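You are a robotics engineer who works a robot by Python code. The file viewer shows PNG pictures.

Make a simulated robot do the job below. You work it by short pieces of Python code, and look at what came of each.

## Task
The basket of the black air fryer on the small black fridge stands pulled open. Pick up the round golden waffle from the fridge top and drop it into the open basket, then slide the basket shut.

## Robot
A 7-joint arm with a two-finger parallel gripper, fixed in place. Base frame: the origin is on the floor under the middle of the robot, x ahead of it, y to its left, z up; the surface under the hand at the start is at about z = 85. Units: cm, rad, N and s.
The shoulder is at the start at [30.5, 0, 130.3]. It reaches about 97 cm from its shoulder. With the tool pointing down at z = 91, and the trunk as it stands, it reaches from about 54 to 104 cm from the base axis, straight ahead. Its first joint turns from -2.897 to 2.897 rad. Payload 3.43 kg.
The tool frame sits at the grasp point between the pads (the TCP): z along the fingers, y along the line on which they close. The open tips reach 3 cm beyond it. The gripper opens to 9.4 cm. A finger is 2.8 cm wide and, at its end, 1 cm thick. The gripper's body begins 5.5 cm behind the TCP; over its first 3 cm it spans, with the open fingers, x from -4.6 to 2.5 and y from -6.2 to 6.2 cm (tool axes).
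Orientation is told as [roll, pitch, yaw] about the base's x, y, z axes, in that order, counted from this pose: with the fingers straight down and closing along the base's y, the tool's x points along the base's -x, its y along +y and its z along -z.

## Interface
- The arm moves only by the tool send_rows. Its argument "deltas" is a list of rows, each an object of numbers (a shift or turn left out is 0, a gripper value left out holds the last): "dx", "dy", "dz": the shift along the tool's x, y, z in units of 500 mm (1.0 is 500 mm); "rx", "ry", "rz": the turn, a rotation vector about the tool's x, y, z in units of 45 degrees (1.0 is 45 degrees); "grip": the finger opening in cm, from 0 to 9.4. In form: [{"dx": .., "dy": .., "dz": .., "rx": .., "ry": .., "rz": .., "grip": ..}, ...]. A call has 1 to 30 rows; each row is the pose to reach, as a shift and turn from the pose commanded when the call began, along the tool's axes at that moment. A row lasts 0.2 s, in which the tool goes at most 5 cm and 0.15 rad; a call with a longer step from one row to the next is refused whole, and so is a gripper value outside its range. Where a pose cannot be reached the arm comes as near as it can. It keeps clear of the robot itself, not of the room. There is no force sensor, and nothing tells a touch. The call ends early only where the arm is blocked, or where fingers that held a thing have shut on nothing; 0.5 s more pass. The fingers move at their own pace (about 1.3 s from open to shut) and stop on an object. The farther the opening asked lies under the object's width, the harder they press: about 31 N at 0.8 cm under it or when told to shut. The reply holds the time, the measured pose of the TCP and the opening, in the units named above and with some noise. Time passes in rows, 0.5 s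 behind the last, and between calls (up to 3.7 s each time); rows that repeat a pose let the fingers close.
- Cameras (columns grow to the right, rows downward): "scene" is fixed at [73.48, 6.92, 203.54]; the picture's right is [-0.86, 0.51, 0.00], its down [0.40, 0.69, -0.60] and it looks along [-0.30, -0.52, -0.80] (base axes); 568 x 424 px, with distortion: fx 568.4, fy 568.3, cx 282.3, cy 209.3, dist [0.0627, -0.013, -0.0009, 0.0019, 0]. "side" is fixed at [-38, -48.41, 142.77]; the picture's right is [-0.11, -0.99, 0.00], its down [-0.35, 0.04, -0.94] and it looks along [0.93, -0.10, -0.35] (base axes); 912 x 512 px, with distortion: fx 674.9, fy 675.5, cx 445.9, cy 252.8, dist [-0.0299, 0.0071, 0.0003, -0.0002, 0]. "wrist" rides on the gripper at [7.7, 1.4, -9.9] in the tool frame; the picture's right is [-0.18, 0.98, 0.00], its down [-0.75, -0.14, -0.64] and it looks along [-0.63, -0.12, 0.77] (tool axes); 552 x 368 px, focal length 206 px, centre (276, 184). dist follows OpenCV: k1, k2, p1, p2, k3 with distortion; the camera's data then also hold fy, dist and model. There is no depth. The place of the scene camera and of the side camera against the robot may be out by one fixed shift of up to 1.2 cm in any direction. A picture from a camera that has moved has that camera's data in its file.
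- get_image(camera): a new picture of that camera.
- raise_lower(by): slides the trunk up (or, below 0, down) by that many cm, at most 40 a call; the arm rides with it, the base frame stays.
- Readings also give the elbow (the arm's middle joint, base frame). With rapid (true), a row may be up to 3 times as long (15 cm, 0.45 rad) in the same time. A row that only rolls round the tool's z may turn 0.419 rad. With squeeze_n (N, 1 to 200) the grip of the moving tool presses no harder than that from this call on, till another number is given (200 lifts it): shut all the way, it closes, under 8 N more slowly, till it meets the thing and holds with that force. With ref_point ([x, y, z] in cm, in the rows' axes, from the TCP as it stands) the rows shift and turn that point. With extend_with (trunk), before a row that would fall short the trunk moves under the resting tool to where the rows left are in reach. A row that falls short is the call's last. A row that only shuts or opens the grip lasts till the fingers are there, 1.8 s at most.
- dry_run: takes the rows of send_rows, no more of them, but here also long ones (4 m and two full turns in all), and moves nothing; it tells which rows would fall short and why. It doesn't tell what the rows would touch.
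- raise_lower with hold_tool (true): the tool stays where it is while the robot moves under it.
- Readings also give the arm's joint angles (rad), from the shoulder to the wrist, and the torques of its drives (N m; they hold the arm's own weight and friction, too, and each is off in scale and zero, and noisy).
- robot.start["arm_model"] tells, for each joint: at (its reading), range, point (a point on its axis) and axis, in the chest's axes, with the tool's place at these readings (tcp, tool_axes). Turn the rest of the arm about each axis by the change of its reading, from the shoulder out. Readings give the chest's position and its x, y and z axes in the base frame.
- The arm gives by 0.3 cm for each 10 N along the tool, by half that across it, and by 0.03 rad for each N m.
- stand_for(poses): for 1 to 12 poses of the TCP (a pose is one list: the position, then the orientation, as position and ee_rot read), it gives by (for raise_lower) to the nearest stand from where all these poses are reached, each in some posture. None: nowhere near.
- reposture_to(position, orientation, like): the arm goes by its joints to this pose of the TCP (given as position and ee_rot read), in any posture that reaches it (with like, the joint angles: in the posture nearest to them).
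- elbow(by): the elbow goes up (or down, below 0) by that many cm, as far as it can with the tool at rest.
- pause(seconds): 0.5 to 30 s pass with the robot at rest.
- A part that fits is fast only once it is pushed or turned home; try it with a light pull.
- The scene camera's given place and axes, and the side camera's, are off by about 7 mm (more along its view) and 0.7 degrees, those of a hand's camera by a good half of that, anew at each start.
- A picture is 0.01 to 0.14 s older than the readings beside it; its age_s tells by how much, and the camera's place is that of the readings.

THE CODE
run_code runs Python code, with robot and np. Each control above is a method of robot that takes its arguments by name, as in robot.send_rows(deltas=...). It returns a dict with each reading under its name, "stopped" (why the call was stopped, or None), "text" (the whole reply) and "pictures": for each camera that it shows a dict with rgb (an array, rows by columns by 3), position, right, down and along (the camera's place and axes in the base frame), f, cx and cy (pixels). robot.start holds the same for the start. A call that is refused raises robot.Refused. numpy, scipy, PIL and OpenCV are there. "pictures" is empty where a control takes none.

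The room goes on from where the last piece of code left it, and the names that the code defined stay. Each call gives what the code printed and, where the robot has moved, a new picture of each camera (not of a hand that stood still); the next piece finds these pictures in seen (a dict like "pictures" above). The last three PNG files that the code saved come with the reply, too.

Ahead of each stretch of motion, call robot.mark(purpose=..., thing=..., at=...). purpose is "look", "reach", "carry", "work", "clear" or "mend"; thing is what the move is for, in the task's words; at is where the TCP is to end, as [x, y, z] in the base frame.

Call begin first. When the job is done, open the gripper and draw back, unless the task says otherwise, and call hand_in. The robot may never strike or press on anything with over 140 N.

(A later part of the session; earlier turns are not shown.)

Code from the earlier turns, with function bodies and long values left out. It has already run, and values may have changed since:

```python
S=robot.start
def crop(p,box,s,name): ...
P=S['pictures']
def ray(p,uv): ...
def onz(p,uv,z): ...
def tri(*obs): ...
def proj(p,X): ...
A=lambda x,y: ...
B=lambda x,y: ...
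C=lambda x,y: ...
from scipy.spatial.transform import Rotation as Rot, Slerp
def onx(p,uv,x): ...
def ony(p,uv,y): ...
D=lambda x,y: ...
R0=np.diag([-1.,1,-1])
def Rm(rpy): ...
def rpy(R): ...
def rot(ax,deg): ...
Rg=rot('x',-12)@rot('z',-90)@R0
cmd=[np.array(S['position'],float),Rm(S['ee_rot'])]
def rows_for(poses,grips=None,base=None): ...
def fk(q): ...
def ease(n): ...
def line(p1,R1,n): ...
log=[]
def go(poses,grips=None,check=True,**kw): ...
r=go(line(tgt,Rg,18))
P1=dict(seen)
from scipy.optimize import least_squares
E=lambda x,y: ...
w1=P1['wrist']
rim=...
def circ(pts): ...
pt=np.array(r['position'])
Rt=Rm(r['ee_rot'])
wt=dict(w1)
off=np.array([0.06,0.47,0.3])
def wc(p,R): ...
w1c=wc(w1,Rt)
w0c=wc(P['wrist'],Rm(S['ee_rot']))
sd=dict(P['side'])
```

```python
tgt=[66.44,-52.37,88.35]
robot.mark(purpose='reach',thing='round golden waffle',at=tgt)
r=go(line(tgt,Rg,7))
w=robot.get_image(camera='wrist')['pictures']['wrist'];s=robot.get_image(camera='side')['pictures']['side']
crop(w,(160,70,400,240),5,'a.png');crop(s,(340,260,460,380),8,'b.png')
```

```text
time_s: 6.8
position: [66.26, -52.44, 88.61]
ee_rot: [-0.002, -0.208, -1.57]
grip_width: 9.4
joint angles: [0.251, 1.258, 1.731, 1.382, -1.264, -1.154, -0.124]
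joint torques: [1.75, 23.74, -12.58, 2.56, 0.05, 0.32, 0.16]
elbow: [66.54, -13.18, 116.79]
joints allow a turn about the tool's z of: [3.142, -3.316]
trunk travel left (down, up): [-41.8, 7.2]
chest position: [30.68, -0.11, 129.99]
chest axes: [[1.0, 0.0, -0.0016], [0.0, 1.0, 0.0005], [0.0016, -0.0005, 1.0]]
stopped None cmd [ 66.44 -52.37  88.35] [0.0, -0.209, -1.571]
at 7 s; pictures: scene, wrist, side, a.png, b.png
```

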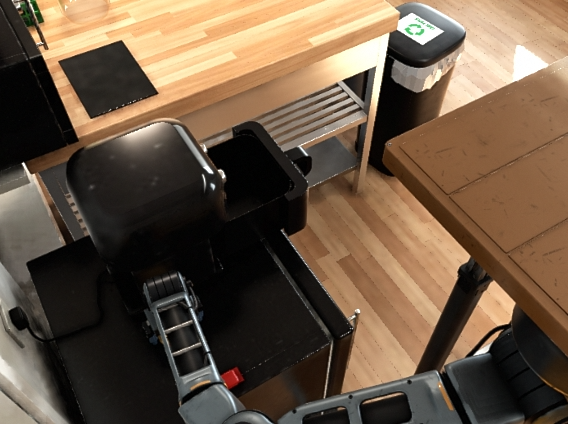

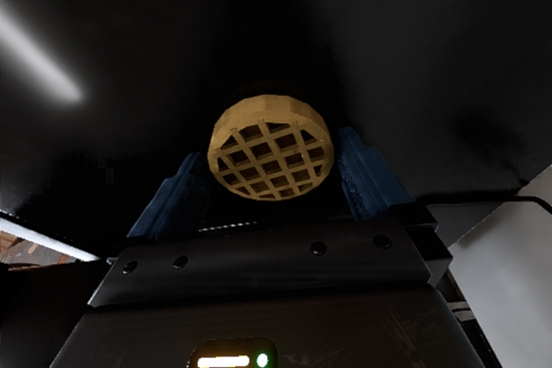

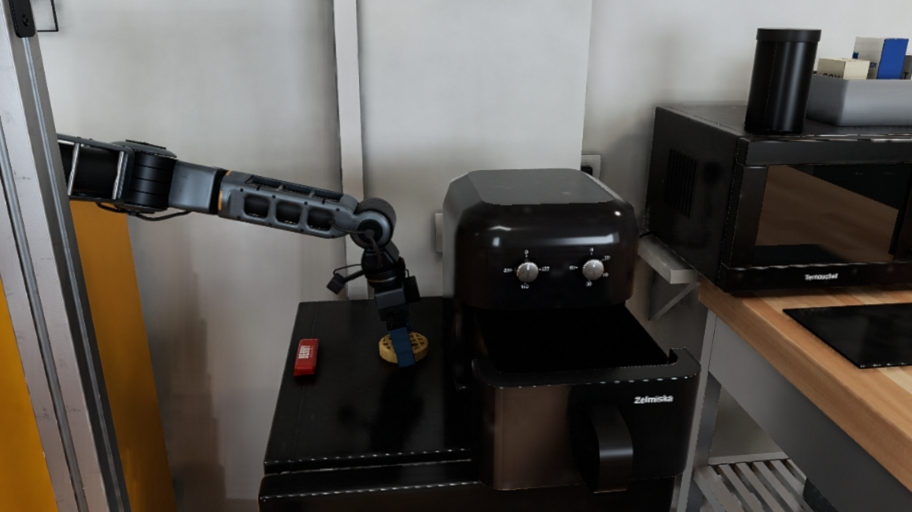

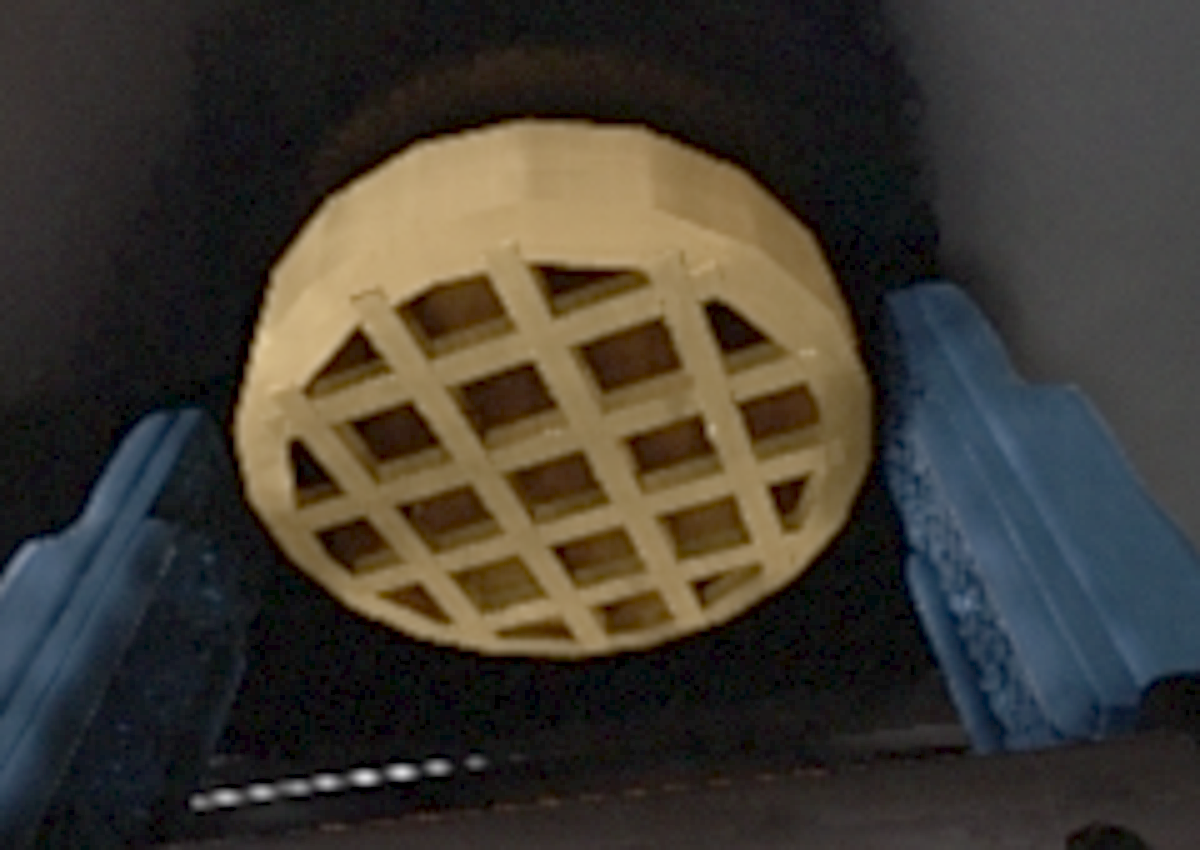

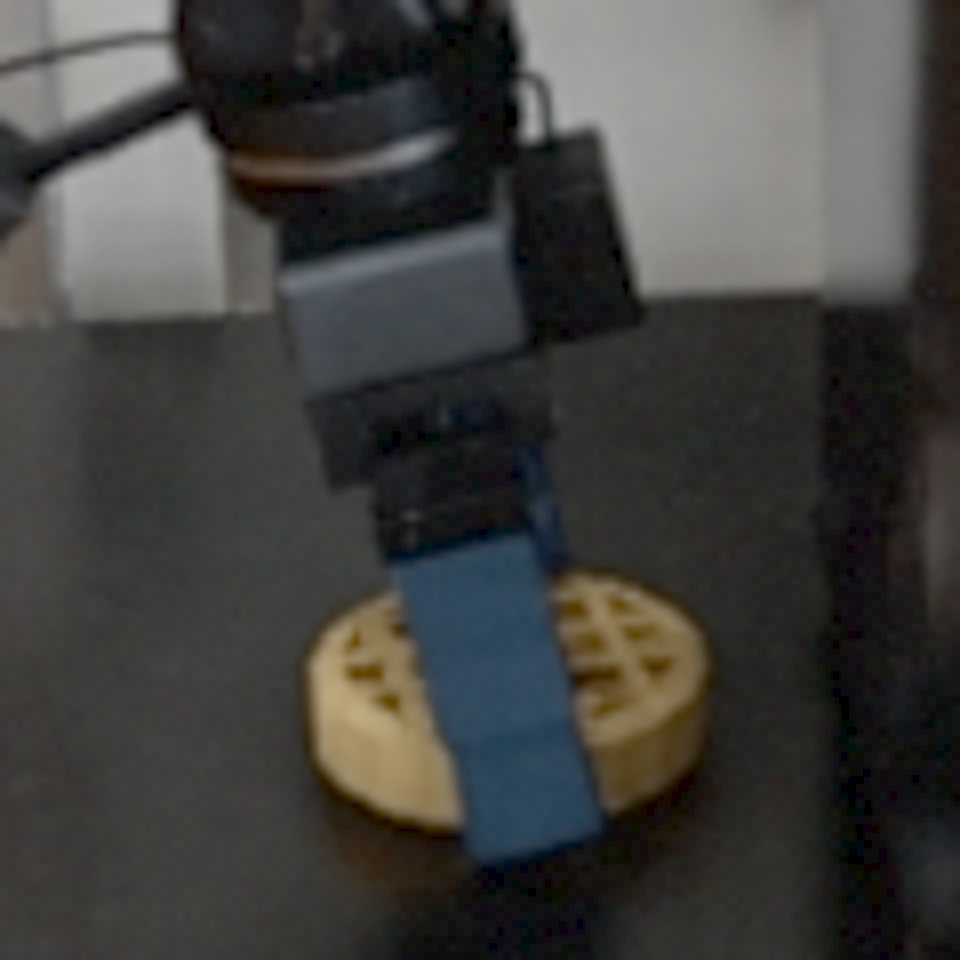

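```python
robot.mark(purpose='reach',thing='round golden waffle',at=tgt)
r=robot.send_rows(deltas=[{'grip':0.0}],squeeze_n=12);log.append(r);print(r['text'])
P2={k:robot.get_image(camera=k)['pictures'][k] for k in('wrist','side','scene')}
crop(P2['wrist'],(160,70,400,240),5,'a.png');crop(P2['scene'],(170,105,330,285),6,'b.png');crop(P2['side'],(440,220,720,500),4,'c.png')
```

```text
time_s: 9.8
position: [66.31, -52.42, 88.62]
ee_rot: [-0.004, -0.211, -1.572]
grip_width: 5.64
joint angles: [0.248, 1.257, 1.73, 1.382, -1.26, -1.154, -0.122]
joint torques: [1.4, 22.39, -11.79, 2.69, -0.12, 0.15, 0.18]
elbow: [66.44, -12.83, 117.06]
joints allow a turn about the tool's z of: [3.142, -3.316]
trunk travel left (down, up): [-41.8, 7.2]
chest position: [30.68, -0.1, 130.0]
chest axes: [[1.0, 0.0, -0.0015], [0.0, 1.0, 0.0005], [0.0015, -0.0005, 1.0]]
at 10 s; pictures: scene, wrist, side, a.png, b.png, c.png
```

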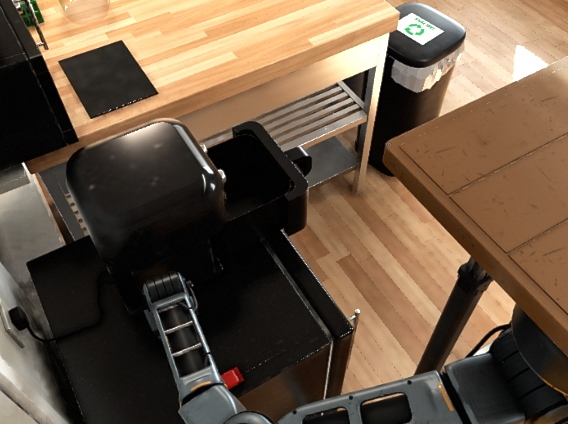

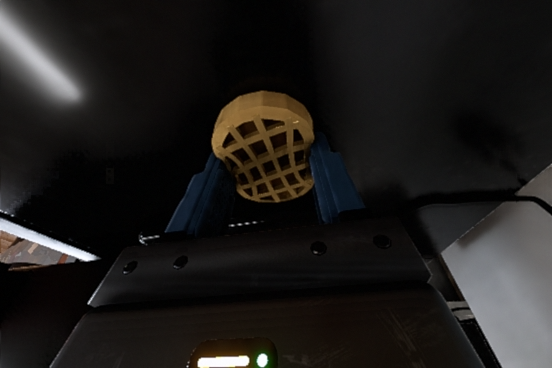

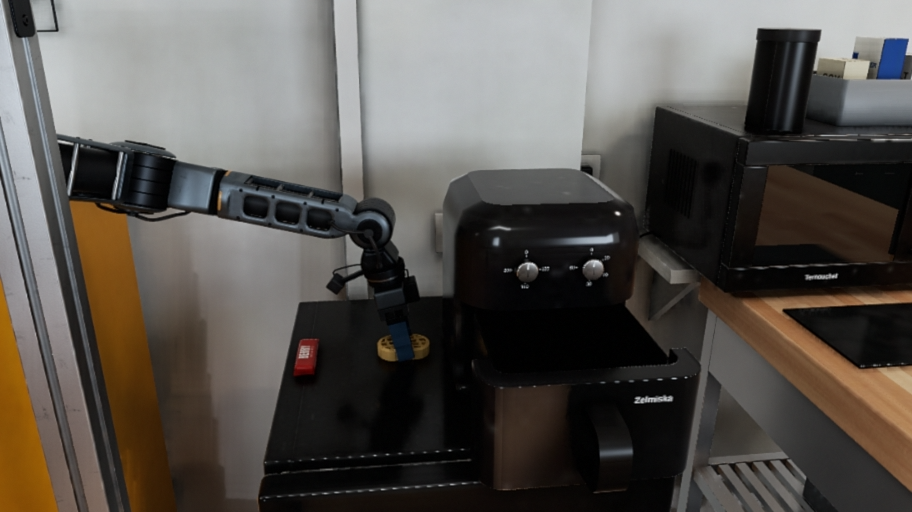

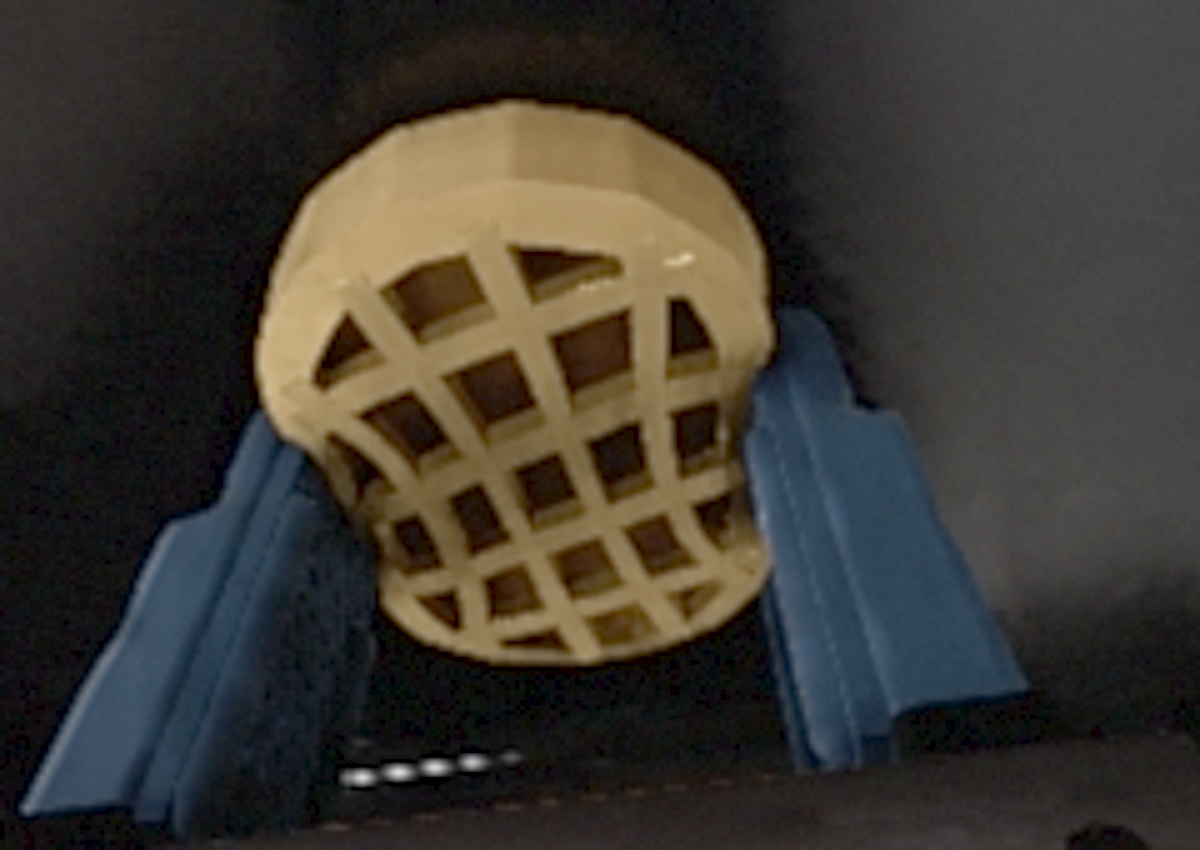

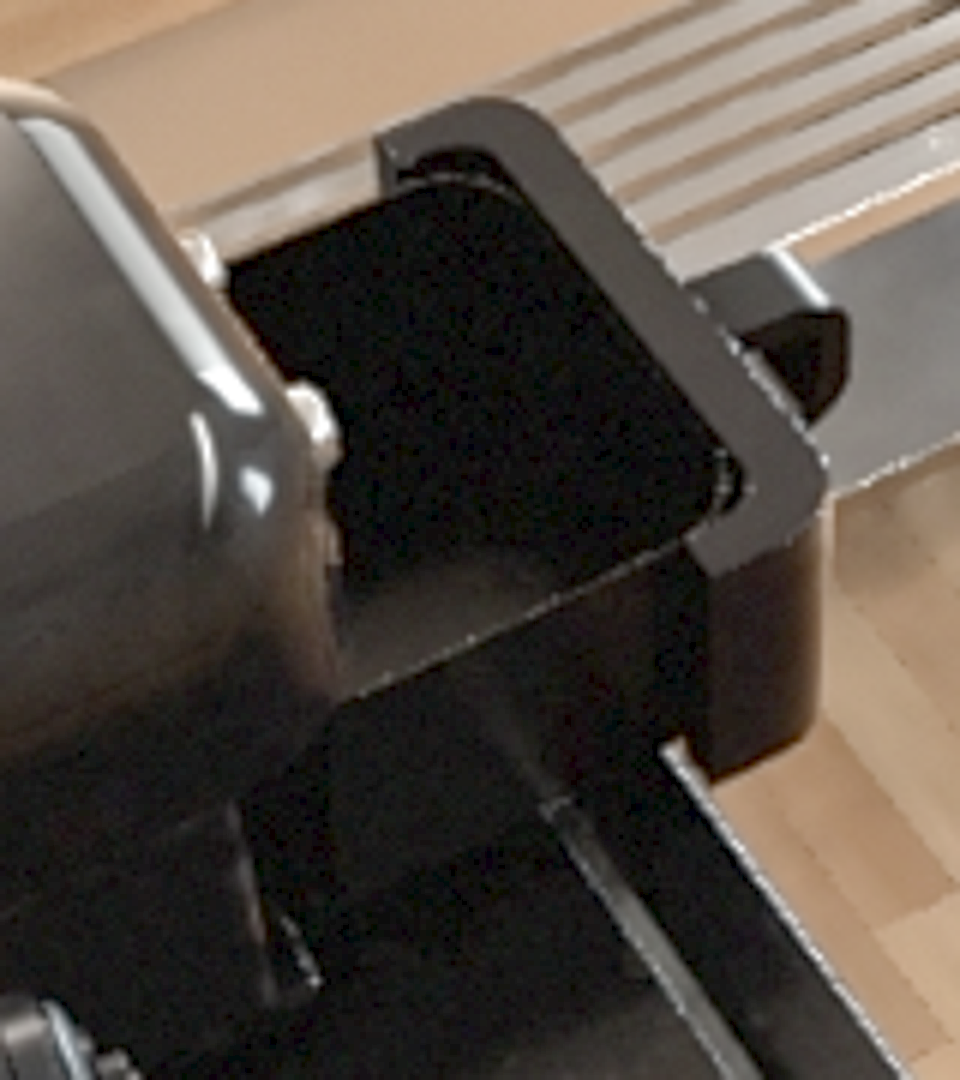

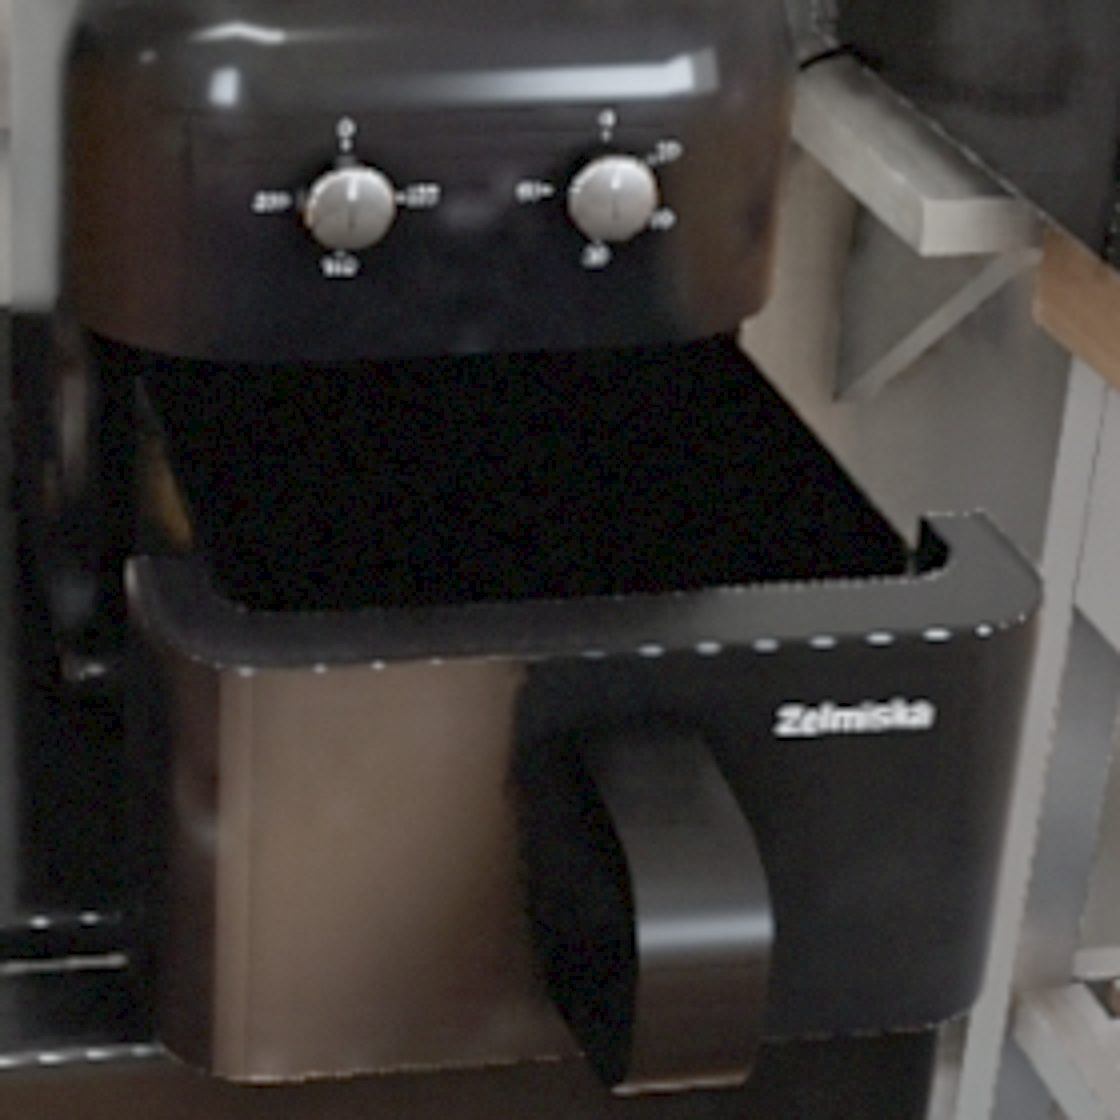

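```python
robot.mark(purpose='mend',thing='round golden waffle',at=tgt)
r=robot.send_rows(deltas=[{'grip':7.4}]);log.append(r);print(r['text'])
w=robot.get_image(camera='wrist')['pictures']['wrist']
crop(w,(160,70,400,240),5,'a.png')
F=lambda x,y:(P['scene'],(170+(x+.5)/6-.5,105+(y+.5)/6-.5))
G=lambda x,y:(sd,(440+(x+.5)/4-.5,220+(y+.5)/4-.5))
for nm,a,b in [('earLout',(127,560),(712,577)),('earRout',(982,512),(374,138)),('knobL',(352,208),(325,425)),('knobR',(615,198),(213,262)),('panel bottom L ear',(155,1030),(712,785))]:
    print(nm,tri(G(*a),F(*b)))
for z in (102.0,102.4):
    print('panel inner',onz(*G(580,597),z),onz(*F(620,320),z),'outer',onz(*G(600,652),z),onz(*F(690,287),z),'body front lower edge',onz(*G(450,355),z+.2))
print('left rim',onz(*F(345,700),101),onz(*F(680,545),101),'right rim',onz(*F(230,267),101),onz(*F(390,197),101),onz(*G(742,345),101),onz(*G(905,545),101))
```

```text
time_s: 10.6
position: [66.34, -52.37, 88.31]
ee_rot: [-0.004, -0.211, -1.571]
grip_width: 7.45
joint angles: [0.248, 1.255, 1.73, 1.381, -1.26, -1.152, -0.12]
joint torques: [2.22, 24.17, -12.72, 2.88, -0.05, 0.24, 0.13]
elbow: [66.44, -13.02, 117.04]
joints allow a turn about the tool's z of: [3.142, -3.316]
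trunk travel left (down, up): [-41.8, 7.2]
chest position: [30.68, -0.11, 129.99]
chest axes: [[1.0, 0.0, -0.0016], [0.0, 1.0, 0.0005], [0.0016, -0.0005, 1.0]]
earLout (array([ 32.42, -59.92, 102.26]), array([0.47, 0.47]))
earRout (array([ 32.76, -87.02, 102.08]), array([0.5, 0.5]))
knobL (array([ 43.62, -68.97, 108.63]), array([0.36, 0.36]))
knobR (array([ 43.67, -78.14, 108.66]), array([0.48, 0.48]))
panel bottom L ear (array([ 31.34, -61.13,  85.85]), array([0.71, 0.71]))
panel inner [ 28.77 -72.4  102.  ] [ 28.8  -73.72 102.  ] outer [ 25.78 -72.05 102.  ] [ 25.48 -73.85 102.  ] body front lower edge [ 44.81 -72.73 102.2 ]
panel inner [ 28.11 -72.17 102.4 ] [ 28.98 -73.41 102.4 ] outer [ 25.15 -71.82 102.4 ] [ 25.67 -73.53 102.4 ] body front lower edge [ 44.   -72.49 102.6 ]
left rim [ 46.58 -63.23 101.  ] [ 32.15 -63.28 101.  ] right rim [ 40.68 -85.1  101.  ] [ 33.2  -85.32 101.  ] [ 46.91 -84.18 101.  ] [ 32.31 -84.03 101.  ]
at 11 s; pictures: scene, wrist, side, a.png
```

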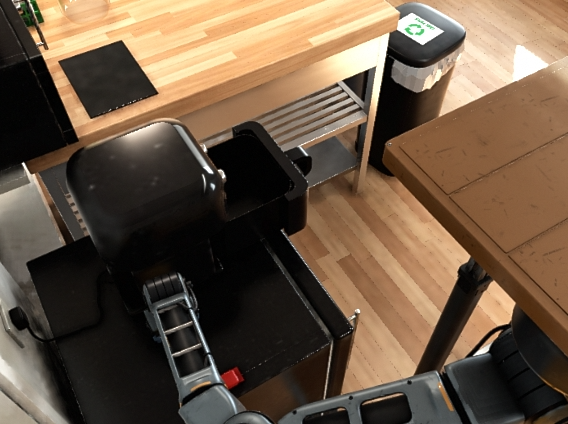

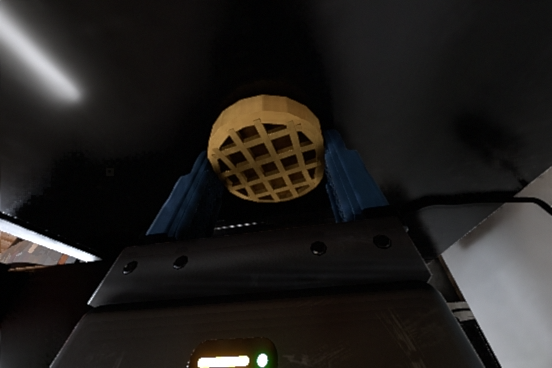

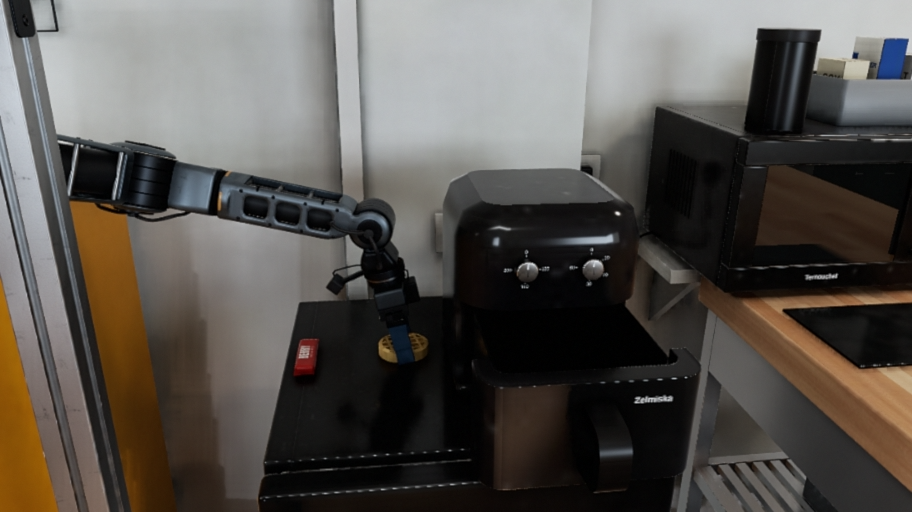

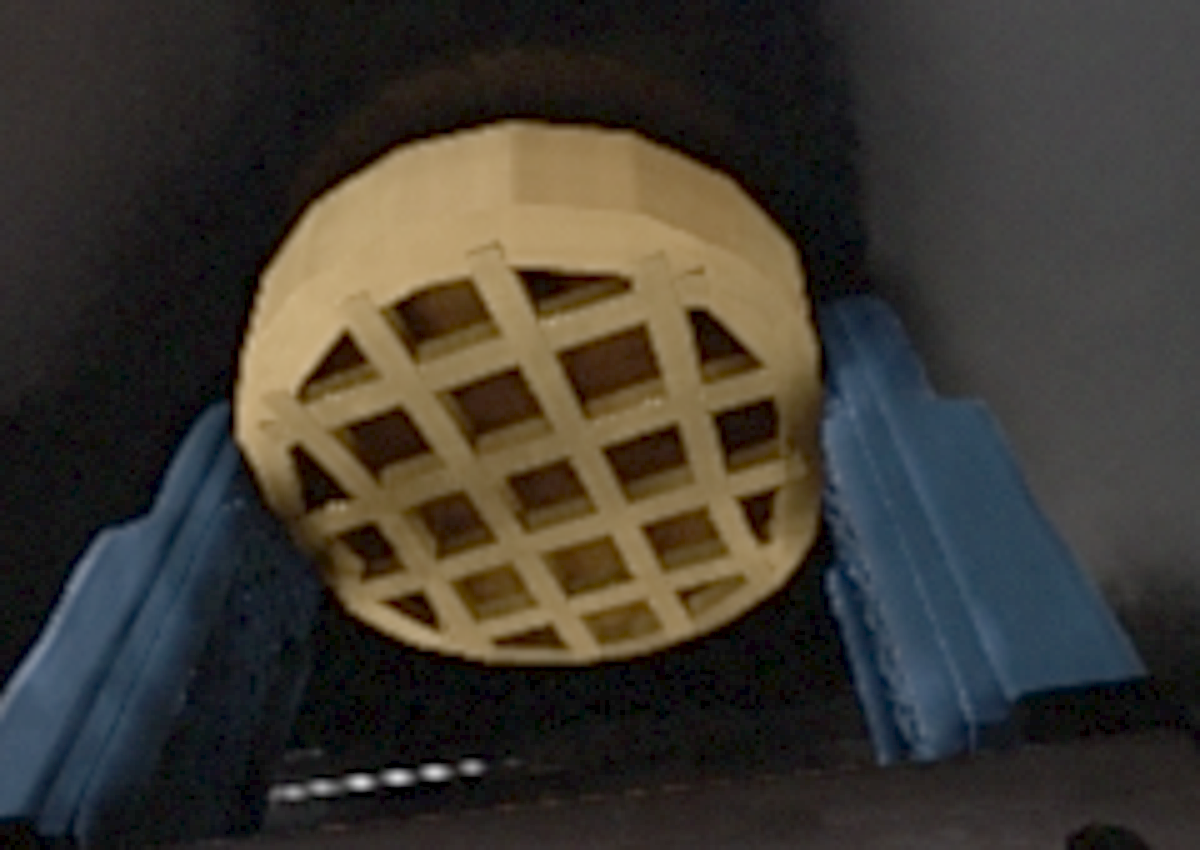

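```python
from scipy.interpolate import CubicSpline, PchipInterpolator
print('cam cube low corner (tool)',Rt.T@(onx(sd,(326,261),67.7)-pt),'outer',Rt.T@(onx(sd,(314,251),67.7)-pt),'box',Rt.T@(onx(sd,(340+562/8,240+205/8),64)-pt),Rt.T@(onx(sd,(340+522/8,240+18/8),68)-pt))
def box(x,y,z,n=4):
    return np.stack(np.meshgrid(np.linspace(*x,n),np.linspace(*y,n),np.linspace(*z,n)),-1).reshape(-1,3)
def hand(g):
    h=g/2
    return np.vstack([box((-1.4,1.4),(h,h+1),(0,3)),box((-1.4,1.4),(-h-1,-h),(0,3)),box((-1.4,1.4),(h,h+1.8),(-6,.5)),box((-1.4,1.4),(-h-1.8,-h),(-6,.5)),
      box((-2.5,2.5),(-5.4,5.4),(-11,-5.5),6),box((-4.9,-2.5),(-3.5,3.5),(-12,-7)),box((6.5,10.5),(-.5,3.9),(-13,-8.6)),box((-4,4),(-4,4),(-24,-12),6)])
def sdbox(X,lo,hi,rad=0):
    lo=np.array(lo,float);hi=np.array(hi,float);c=(lo+hi)/2;h=(hi-lo)/2
    q=np.abs(X[:,:2]-c[:2])-(h[:2]-rad);d2=np.linalg.norm(np.maximum(q,0),axis=1)+np.minimum(q.max(1),0)-rad
    dz=np.abs(X[:,2]-c[2])-h[2];w=np.stack([d2,dz],1)
    return np.linalg.norm(np.maximum(w,0),axis=1)+np.minimum(w.max(1),0)
def clear(poses,grips,waffle=False,shift=0):
    obs=dict(body=([44.8,-87,102],[76,-59.8,119],5),low=([51,-87,85],[76,-59.8,102],0),knobs=([43.3,-80,107],[45,-67,110.4],0),
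      panel=([25.3+shift,-87,86],[29.2+shift,-59.8,102.4],0),ear=([25.3+shift,-62.4,86],[32.7+shift,-59.8,102.4],0),wallL=([29+shift,-62.9,86],[52,-62,101.8],0),wallR=([29+shift,-85,86],[52,-84,101.8],0),
      handle=([18.6+shift,-75,92],[25.3+shift,-71.2,100.4],0))
    out={}
    for i,((p,R),g) in enumerate(zip(poses,grips)):
        H=hand(g)
        if waffle:
            a=np.linspace(0,6.28,16);W=np.stack([4.4*np.cos(a),-.45+4.4*np.sin(a),-3.6+0*a],1)@Rg;H=np.vstack([H,W])
        X=p+H@R.T
        for k,(lo,hi,rad) in obs.items():
            d=float(sdbox(X,lo,hi,rad).min())
            if k not in out or d<out[k][0]: out[k]=(round(d,1),i)
    return out
def curve(wps,R1,n,r0=0.,r1=1.):
    W=np.array([cmd[0]]+list(wps),float);d=np.r_[0,np.cumsum(np.linalg.norm(np.diff(W,axis=0),axis=1))]
    sp=PchipInterpolator(d/d[-1],W);sl=Slerp([0,1],Rot.from_matrix([cmd[1],R1]))
    t=np.linspace(0,1,401);v=np.minimum(1,np.minimum(t,1-t)/.25);v=v*v*(3-2*v)*.5+v*.5;s=np.cumsum(v);s/=s[-1]
    U=np.interp(np.arange(1,n+1)/n,t,s)
    return [(sp(u),sl(float(np.clip((u-r0)/(r1-r0),0,1))).as_matrix()) for u in U]
def steps(ps):
    ps=[tuple(cmd)]+ps
    return max(np.linalg.norm(a[0]-b[0]) for a,b in zip(ps,ps[1:])),max(Rot.from_matrix(a[1].T@b[1]).magnitude() for a,b in zip(ps,ps[1:]))
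Rd=rot('x',-4)@rot('y',-7)@R0
path=curve([[65.5,-51.3,94],[56,-50.5,104],[42,-53,109],[36.3,-62,109.5],[35.8,-72,107.5]],Rd,24,.1,.88)
print(steps(path),clear(path,[7.4]*len(path),True))
print(clear([(np.array([36.2,-72.5,z]),Rd) for z in np.linspace(107,96,12)],[9.4]*12,True))
print(robot.dry_run(deltas=rows_for(path+[([36.2,-72.5,96],Rd)]))['text'])
```

```text
cam cube low corner (tool) [ 8.8   1.4  -9.03] outer [ 10.22   1.4  -11.22] box [-4.69 -2.31 -6.24] [-4.71  1.69 -8.92]
(np.float64(3.4875392987770564), 0.11188550421771946) {'body': (3.9, 12), 'low': (2.6, 0), 'knobs': (3.4, 18), 'panel': (3.0, 23), 'ear': (3.3, 18), 'wallL': (3.1, 19), 'wallR': (7.7, 23), 'handle': (7.4, 23)}
{'body': (4.1, 0), 'low': (10.3, 1), 'knobs': (3.1, 8), 'panel': (0.7, 11), 'ear': (3.5, 11), 'wallL': (2.7, 11), 'wallR': (5.0, 11), 'handle': (2.8, 11)}
every row is in reach
at 11 s; pictures: scene, wrist, side
```

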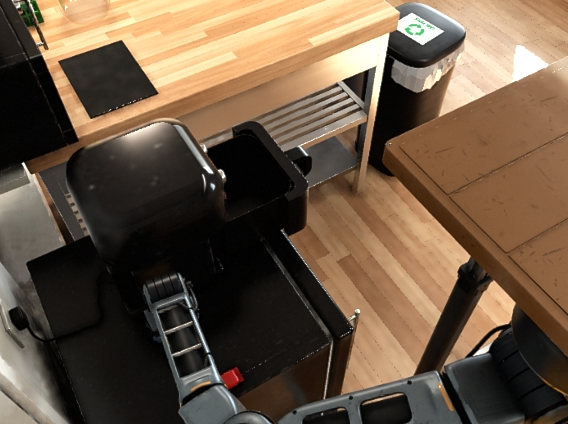

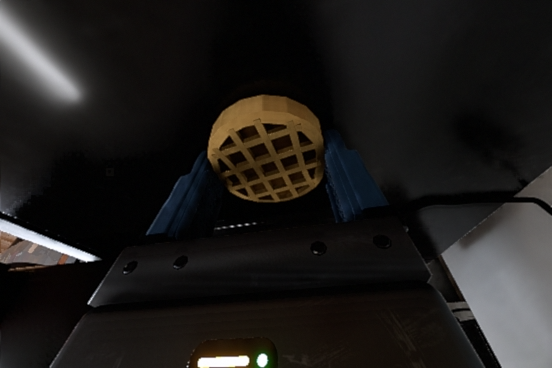

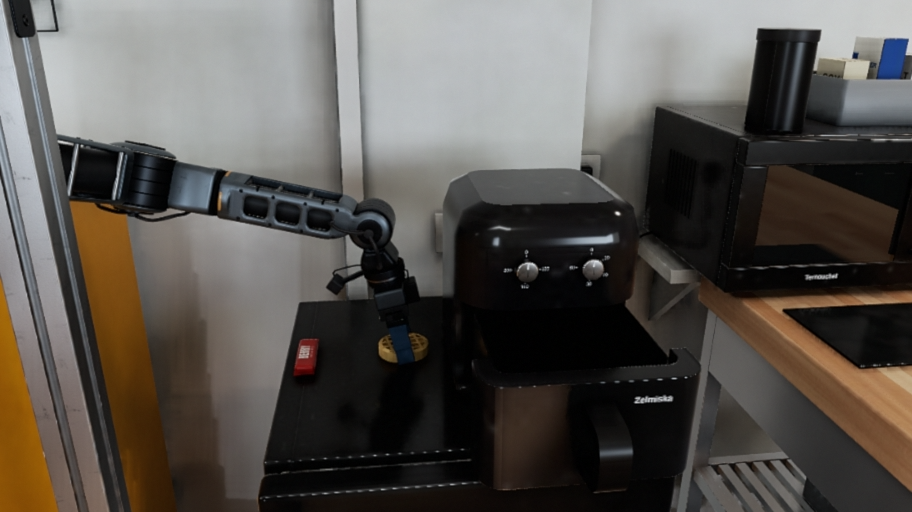

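```python
robot.mark(purpose='carry',thing='round golden waffle',at=[35.8,-72,107.5])
r=go(path)
P3={k:robot.get_image(camera=k)['pictures'][k] for k in('wrist','side','scene')}
crop(P3['wrist'],(0,0,552,368),2,'a.png');crop(P3['scene'],(170,65,330,245),6,'b.png');crop(P3['side'],(440,180,720,460),4,'c.png')
```

```text
time_s: 15.9
position: [35.82, -71.99, 107.6]
ee_rot: [-0.072, -0.122, 0.006]
grip_width: 7.37
joint angles: [1.066, 1.47, 1.442, 1.004, -1.272, -1.618, -2.056]
joint torques: [1.64, 29.55, -11.11, 2.24, 0.2, -0.02, 0.12]
elbow: [46.69, -37.28, 127.15]
joints allow a turn about the tool's z of: [5.061, -1.047]
trunk travel left (down, up): [-41.8, 7.2]
chest position: [30.69, -0.03, 130.11]
chest axes: [[1.0, 0.0, -0.0012], [0.0, 1.0, 0.0012], [0.0012, -0.0012, 1.0]]
stopped None cmd [ 35.8 -72.  107.5] [-0.07, -0.122, 0.009]
at 16 s; pictures: scene, wrist, side, a.png, b.png, c.png
```

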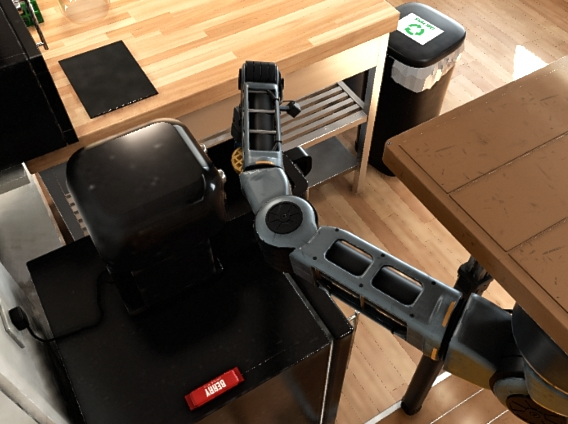

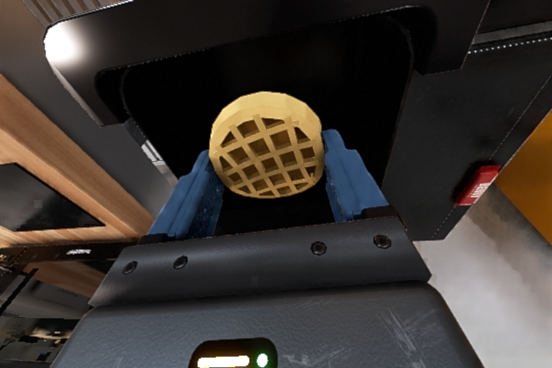

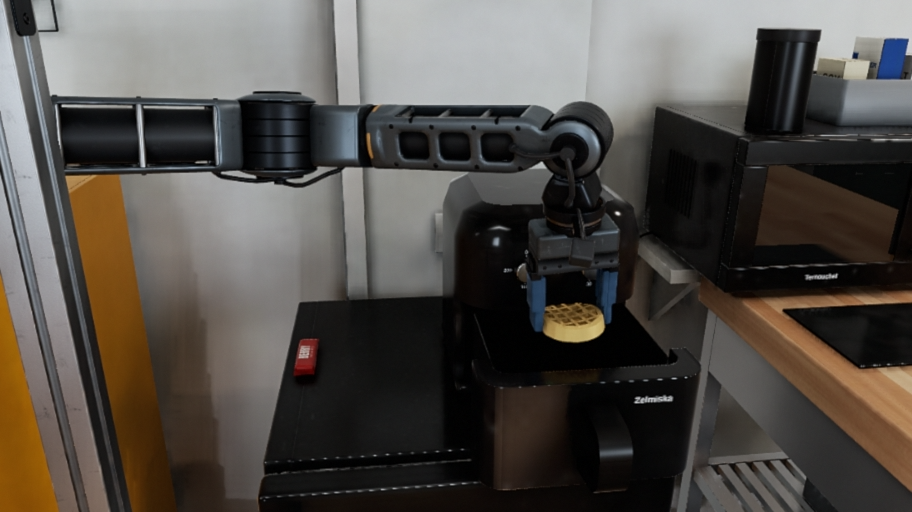

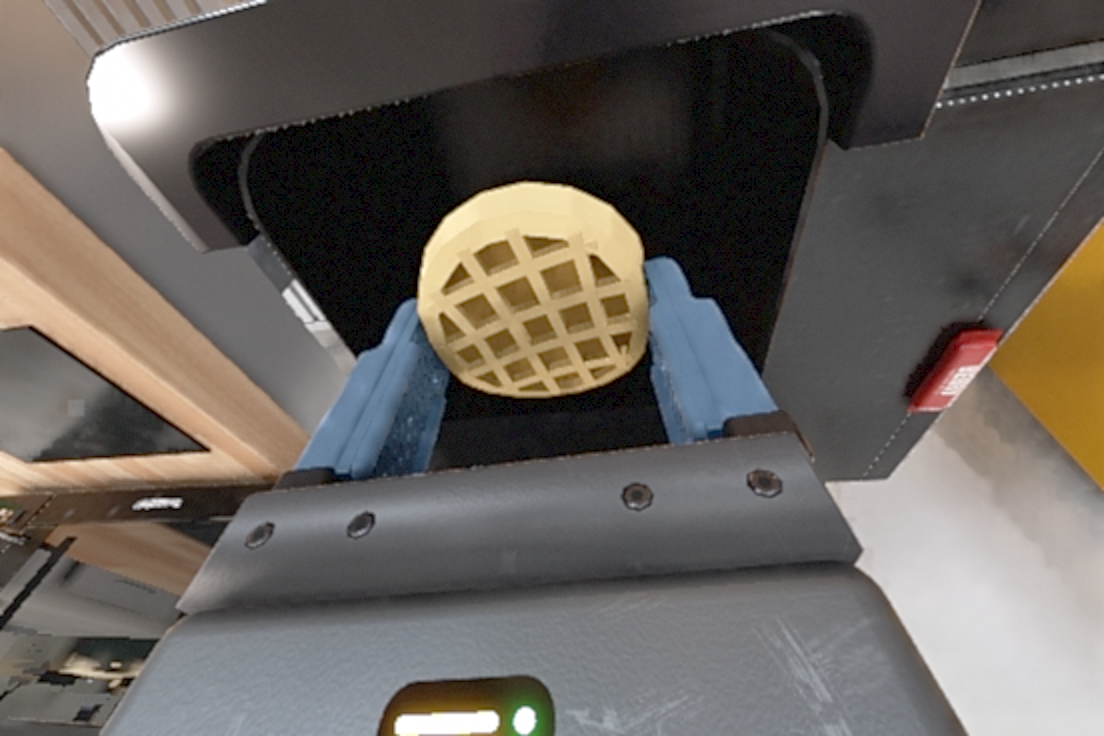

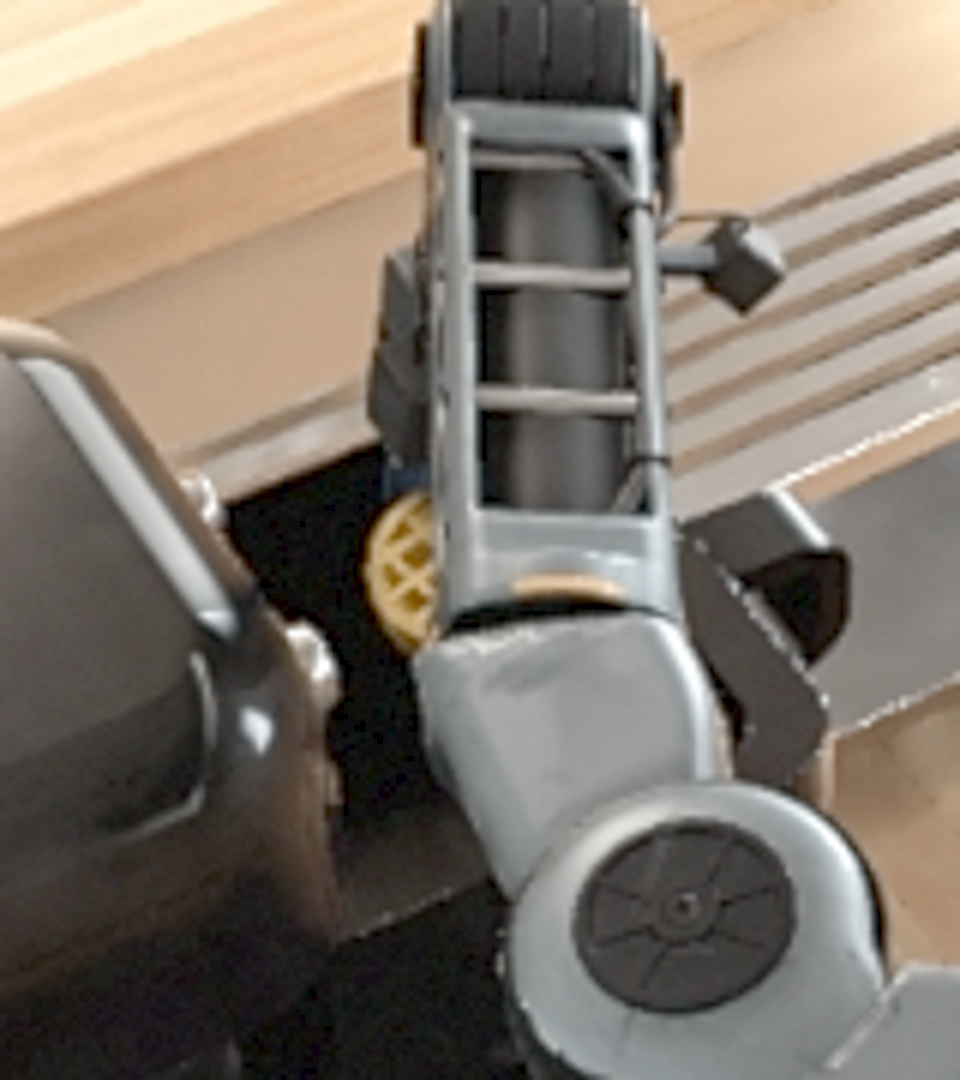

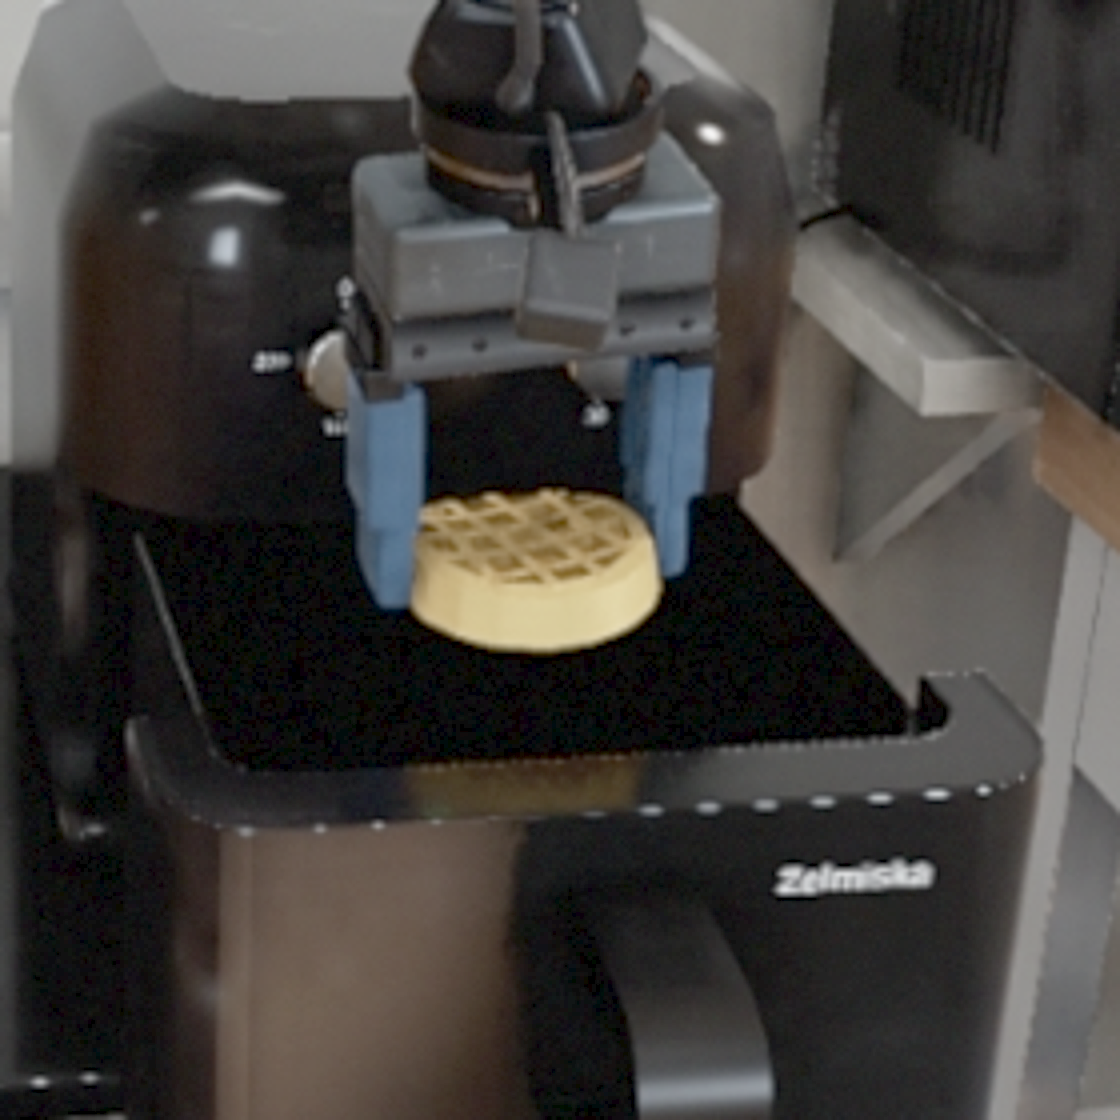

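```python
R3=Rm(r['ee_rot']);p3=np.array(r['position'])
w3=wc(P3['wrist'],R3)
Hh=lambda x,y:(w3,((x+.5)/2-.5,(y+.5)/2-.5))
print('earLout',tri(Hh(922,138),G(127,560)),tri(Hh(922,138),F(712,577)))
print('earRout',tri(Hh(202,252),G(982,512)),tri(Hh(202,252),F(374,138)))
print('earRin',tri(Hh(250,243),G(922,517)))
for z in(102.3,):
    print('inner edge',onz(*Hh(260,131),z),onz(*Hh(540,70),z),onz(*Hh(780,21),z),'outer',onz(*Hh(130,40),z),onz(*Hh(262,2),z))
    print('ears',onz(*Hh(922,138),z),onz(*Hh(202,252),z))
    print('body edge',onz(*Hh(470,418),z+.2),onz(*Hh(640,407),z+.2))
    print('rimL',onz(*Hh(826,130),101),onz(*Hh(765,370),101),'rimR',onz(*Hh(250,215),101),onz(*Hh(357,357),101))
for loc in ([1.4,4.2,3],[1.4,-4.2,3]):
    u=proj(sd,p3+R3@np.array(loc))[0];print(loc,(u-[440,180]+.5)*4)
print('cam',P3['wrist']['position'],'cube low',onx(sd,(440+560/4,180+342/4),25.8))
```

```text
earLout (array([ 33.37, -59.63, 101.49]), array([0.07, 0.07])) (array([ 32.72, -60.28, 102.71]), array([0.18, 0.18]))
earRout (array([ 33.6 , -87.  , 101.09]), array([0.2, 0.2])) (array([ 33.08, -86.47, 102.29]), array([0.77, 0.77]))
earRin (array([ 33.68, -84.93, 100.9 ]), array([0.35, 0.35]))
inner edge [ 29.5  -79.83 102.3 ] [ 29.48 -70.85 102.3 ] [ 29.53 -64.68 102.3 ] outer [ 26.85 -81.84 102.3 ] [ 26.82 -77.61 102.3 ]
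ears [ 33.06 -60.1  102.3 ] [ 32.97 -85.29 102.3 ]
body edge [ 44.78 -78.14 102.5 ] [ 44.89 -68.63 102.5 ]
rimL [ 32.89 -62.25 101.  ] [ 44.46 -62.05 101.  ] rimR [ 32.39 -83.42 101.  ] [ 40.59 -83.46 101.  ]
[1.4, 4.2, 3] [388.95 604.59]
[1.4, -4.2, 3] [653.11 573.84]
cam [ 26.93 -69.78 116.34] cube low [ 25.8  -69.87 116.34]
at 16 s; pictures: none, as the robot has not moved
```

```python
tgt=[36.6,-72.3,95.8]
robot.mark(purpose='carry',thing='round golden waffle',at=tgt)
r=go(line(tgt,Rd,8))
if r is not None and r['stopped'] is None and np.linalg.norm(np.array(r['position'])-tgt)<0.6:
    robot.mark(purpose='clear',thing='round golden waffle',at=tgt)
    r=robot.send_rows(deltas=[{'grip':9.4}]);log.append(r);print(r['text'])
P4={k:robot.get_image(camera=k)['pictures'][k] for k in('wrist','side','scene')}
crop(P4['wrist'],(0,0,552,368),2,'a.png');crop(P4['side'],(440,180,720,460),4,'c.png')
```

```text
time_s: 17.9
position: [36.49, -72.42, 96.04]
ee_rot: [-0.071, -0.12, 0.006]
grip_width: 7.37
joint angles: [1.107, 1.332, 1.499, 0.874, -1.199, -1.457, -2.002]
joint torques: [1.67, 29.55, -10.37, 1.92, 0.16, 0.03, 0.22]
elbow: [44.9, -37.09, 121.3]
joints allow a turn about the tool's z of: [4.887, -1.047]
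trunk travel left (down, up): [-41.8, 7.2]
chest position: [30.69, -0.03, 130.1]
chest axes: [[1.0, 0.0, -0.0012], [0.0, 1.0, 0.0012], [0.0012, -0.0012, 1.0]]
stopped None cmd [ 36.6 -72.3  95.8] [-0.07, -0.122, 0.009]
time_s: 18.6
position: [36.54, -72.39, 96.17]
ee_rot: [-0.069, -0.122, 0.006]
grip_width: 9.35
joint angles: [1.11, 1.332, 1.497, 0.867, -1.201, -1.457, -1.997]
joint torques: [1.86, 29.51, -10.28, 2.51, 0.13, 0.02, 0.16]
elbow: [44.36, -36.64, 120.8]
joints allow a turn about the tool's z of: [4.887, -1.047]
trunk travel left (down, up): [-41.8, 7.2]
chest position: [30.69, -0.03, 130.1]
chest axes: [[1.0, 0.0, -0.0012], [0.0, 1.0, 0.0011], [0.0012, -0.0011, 1.0]]
at 19 s; pictures: scene, wrist, side, a.png, c.png
```

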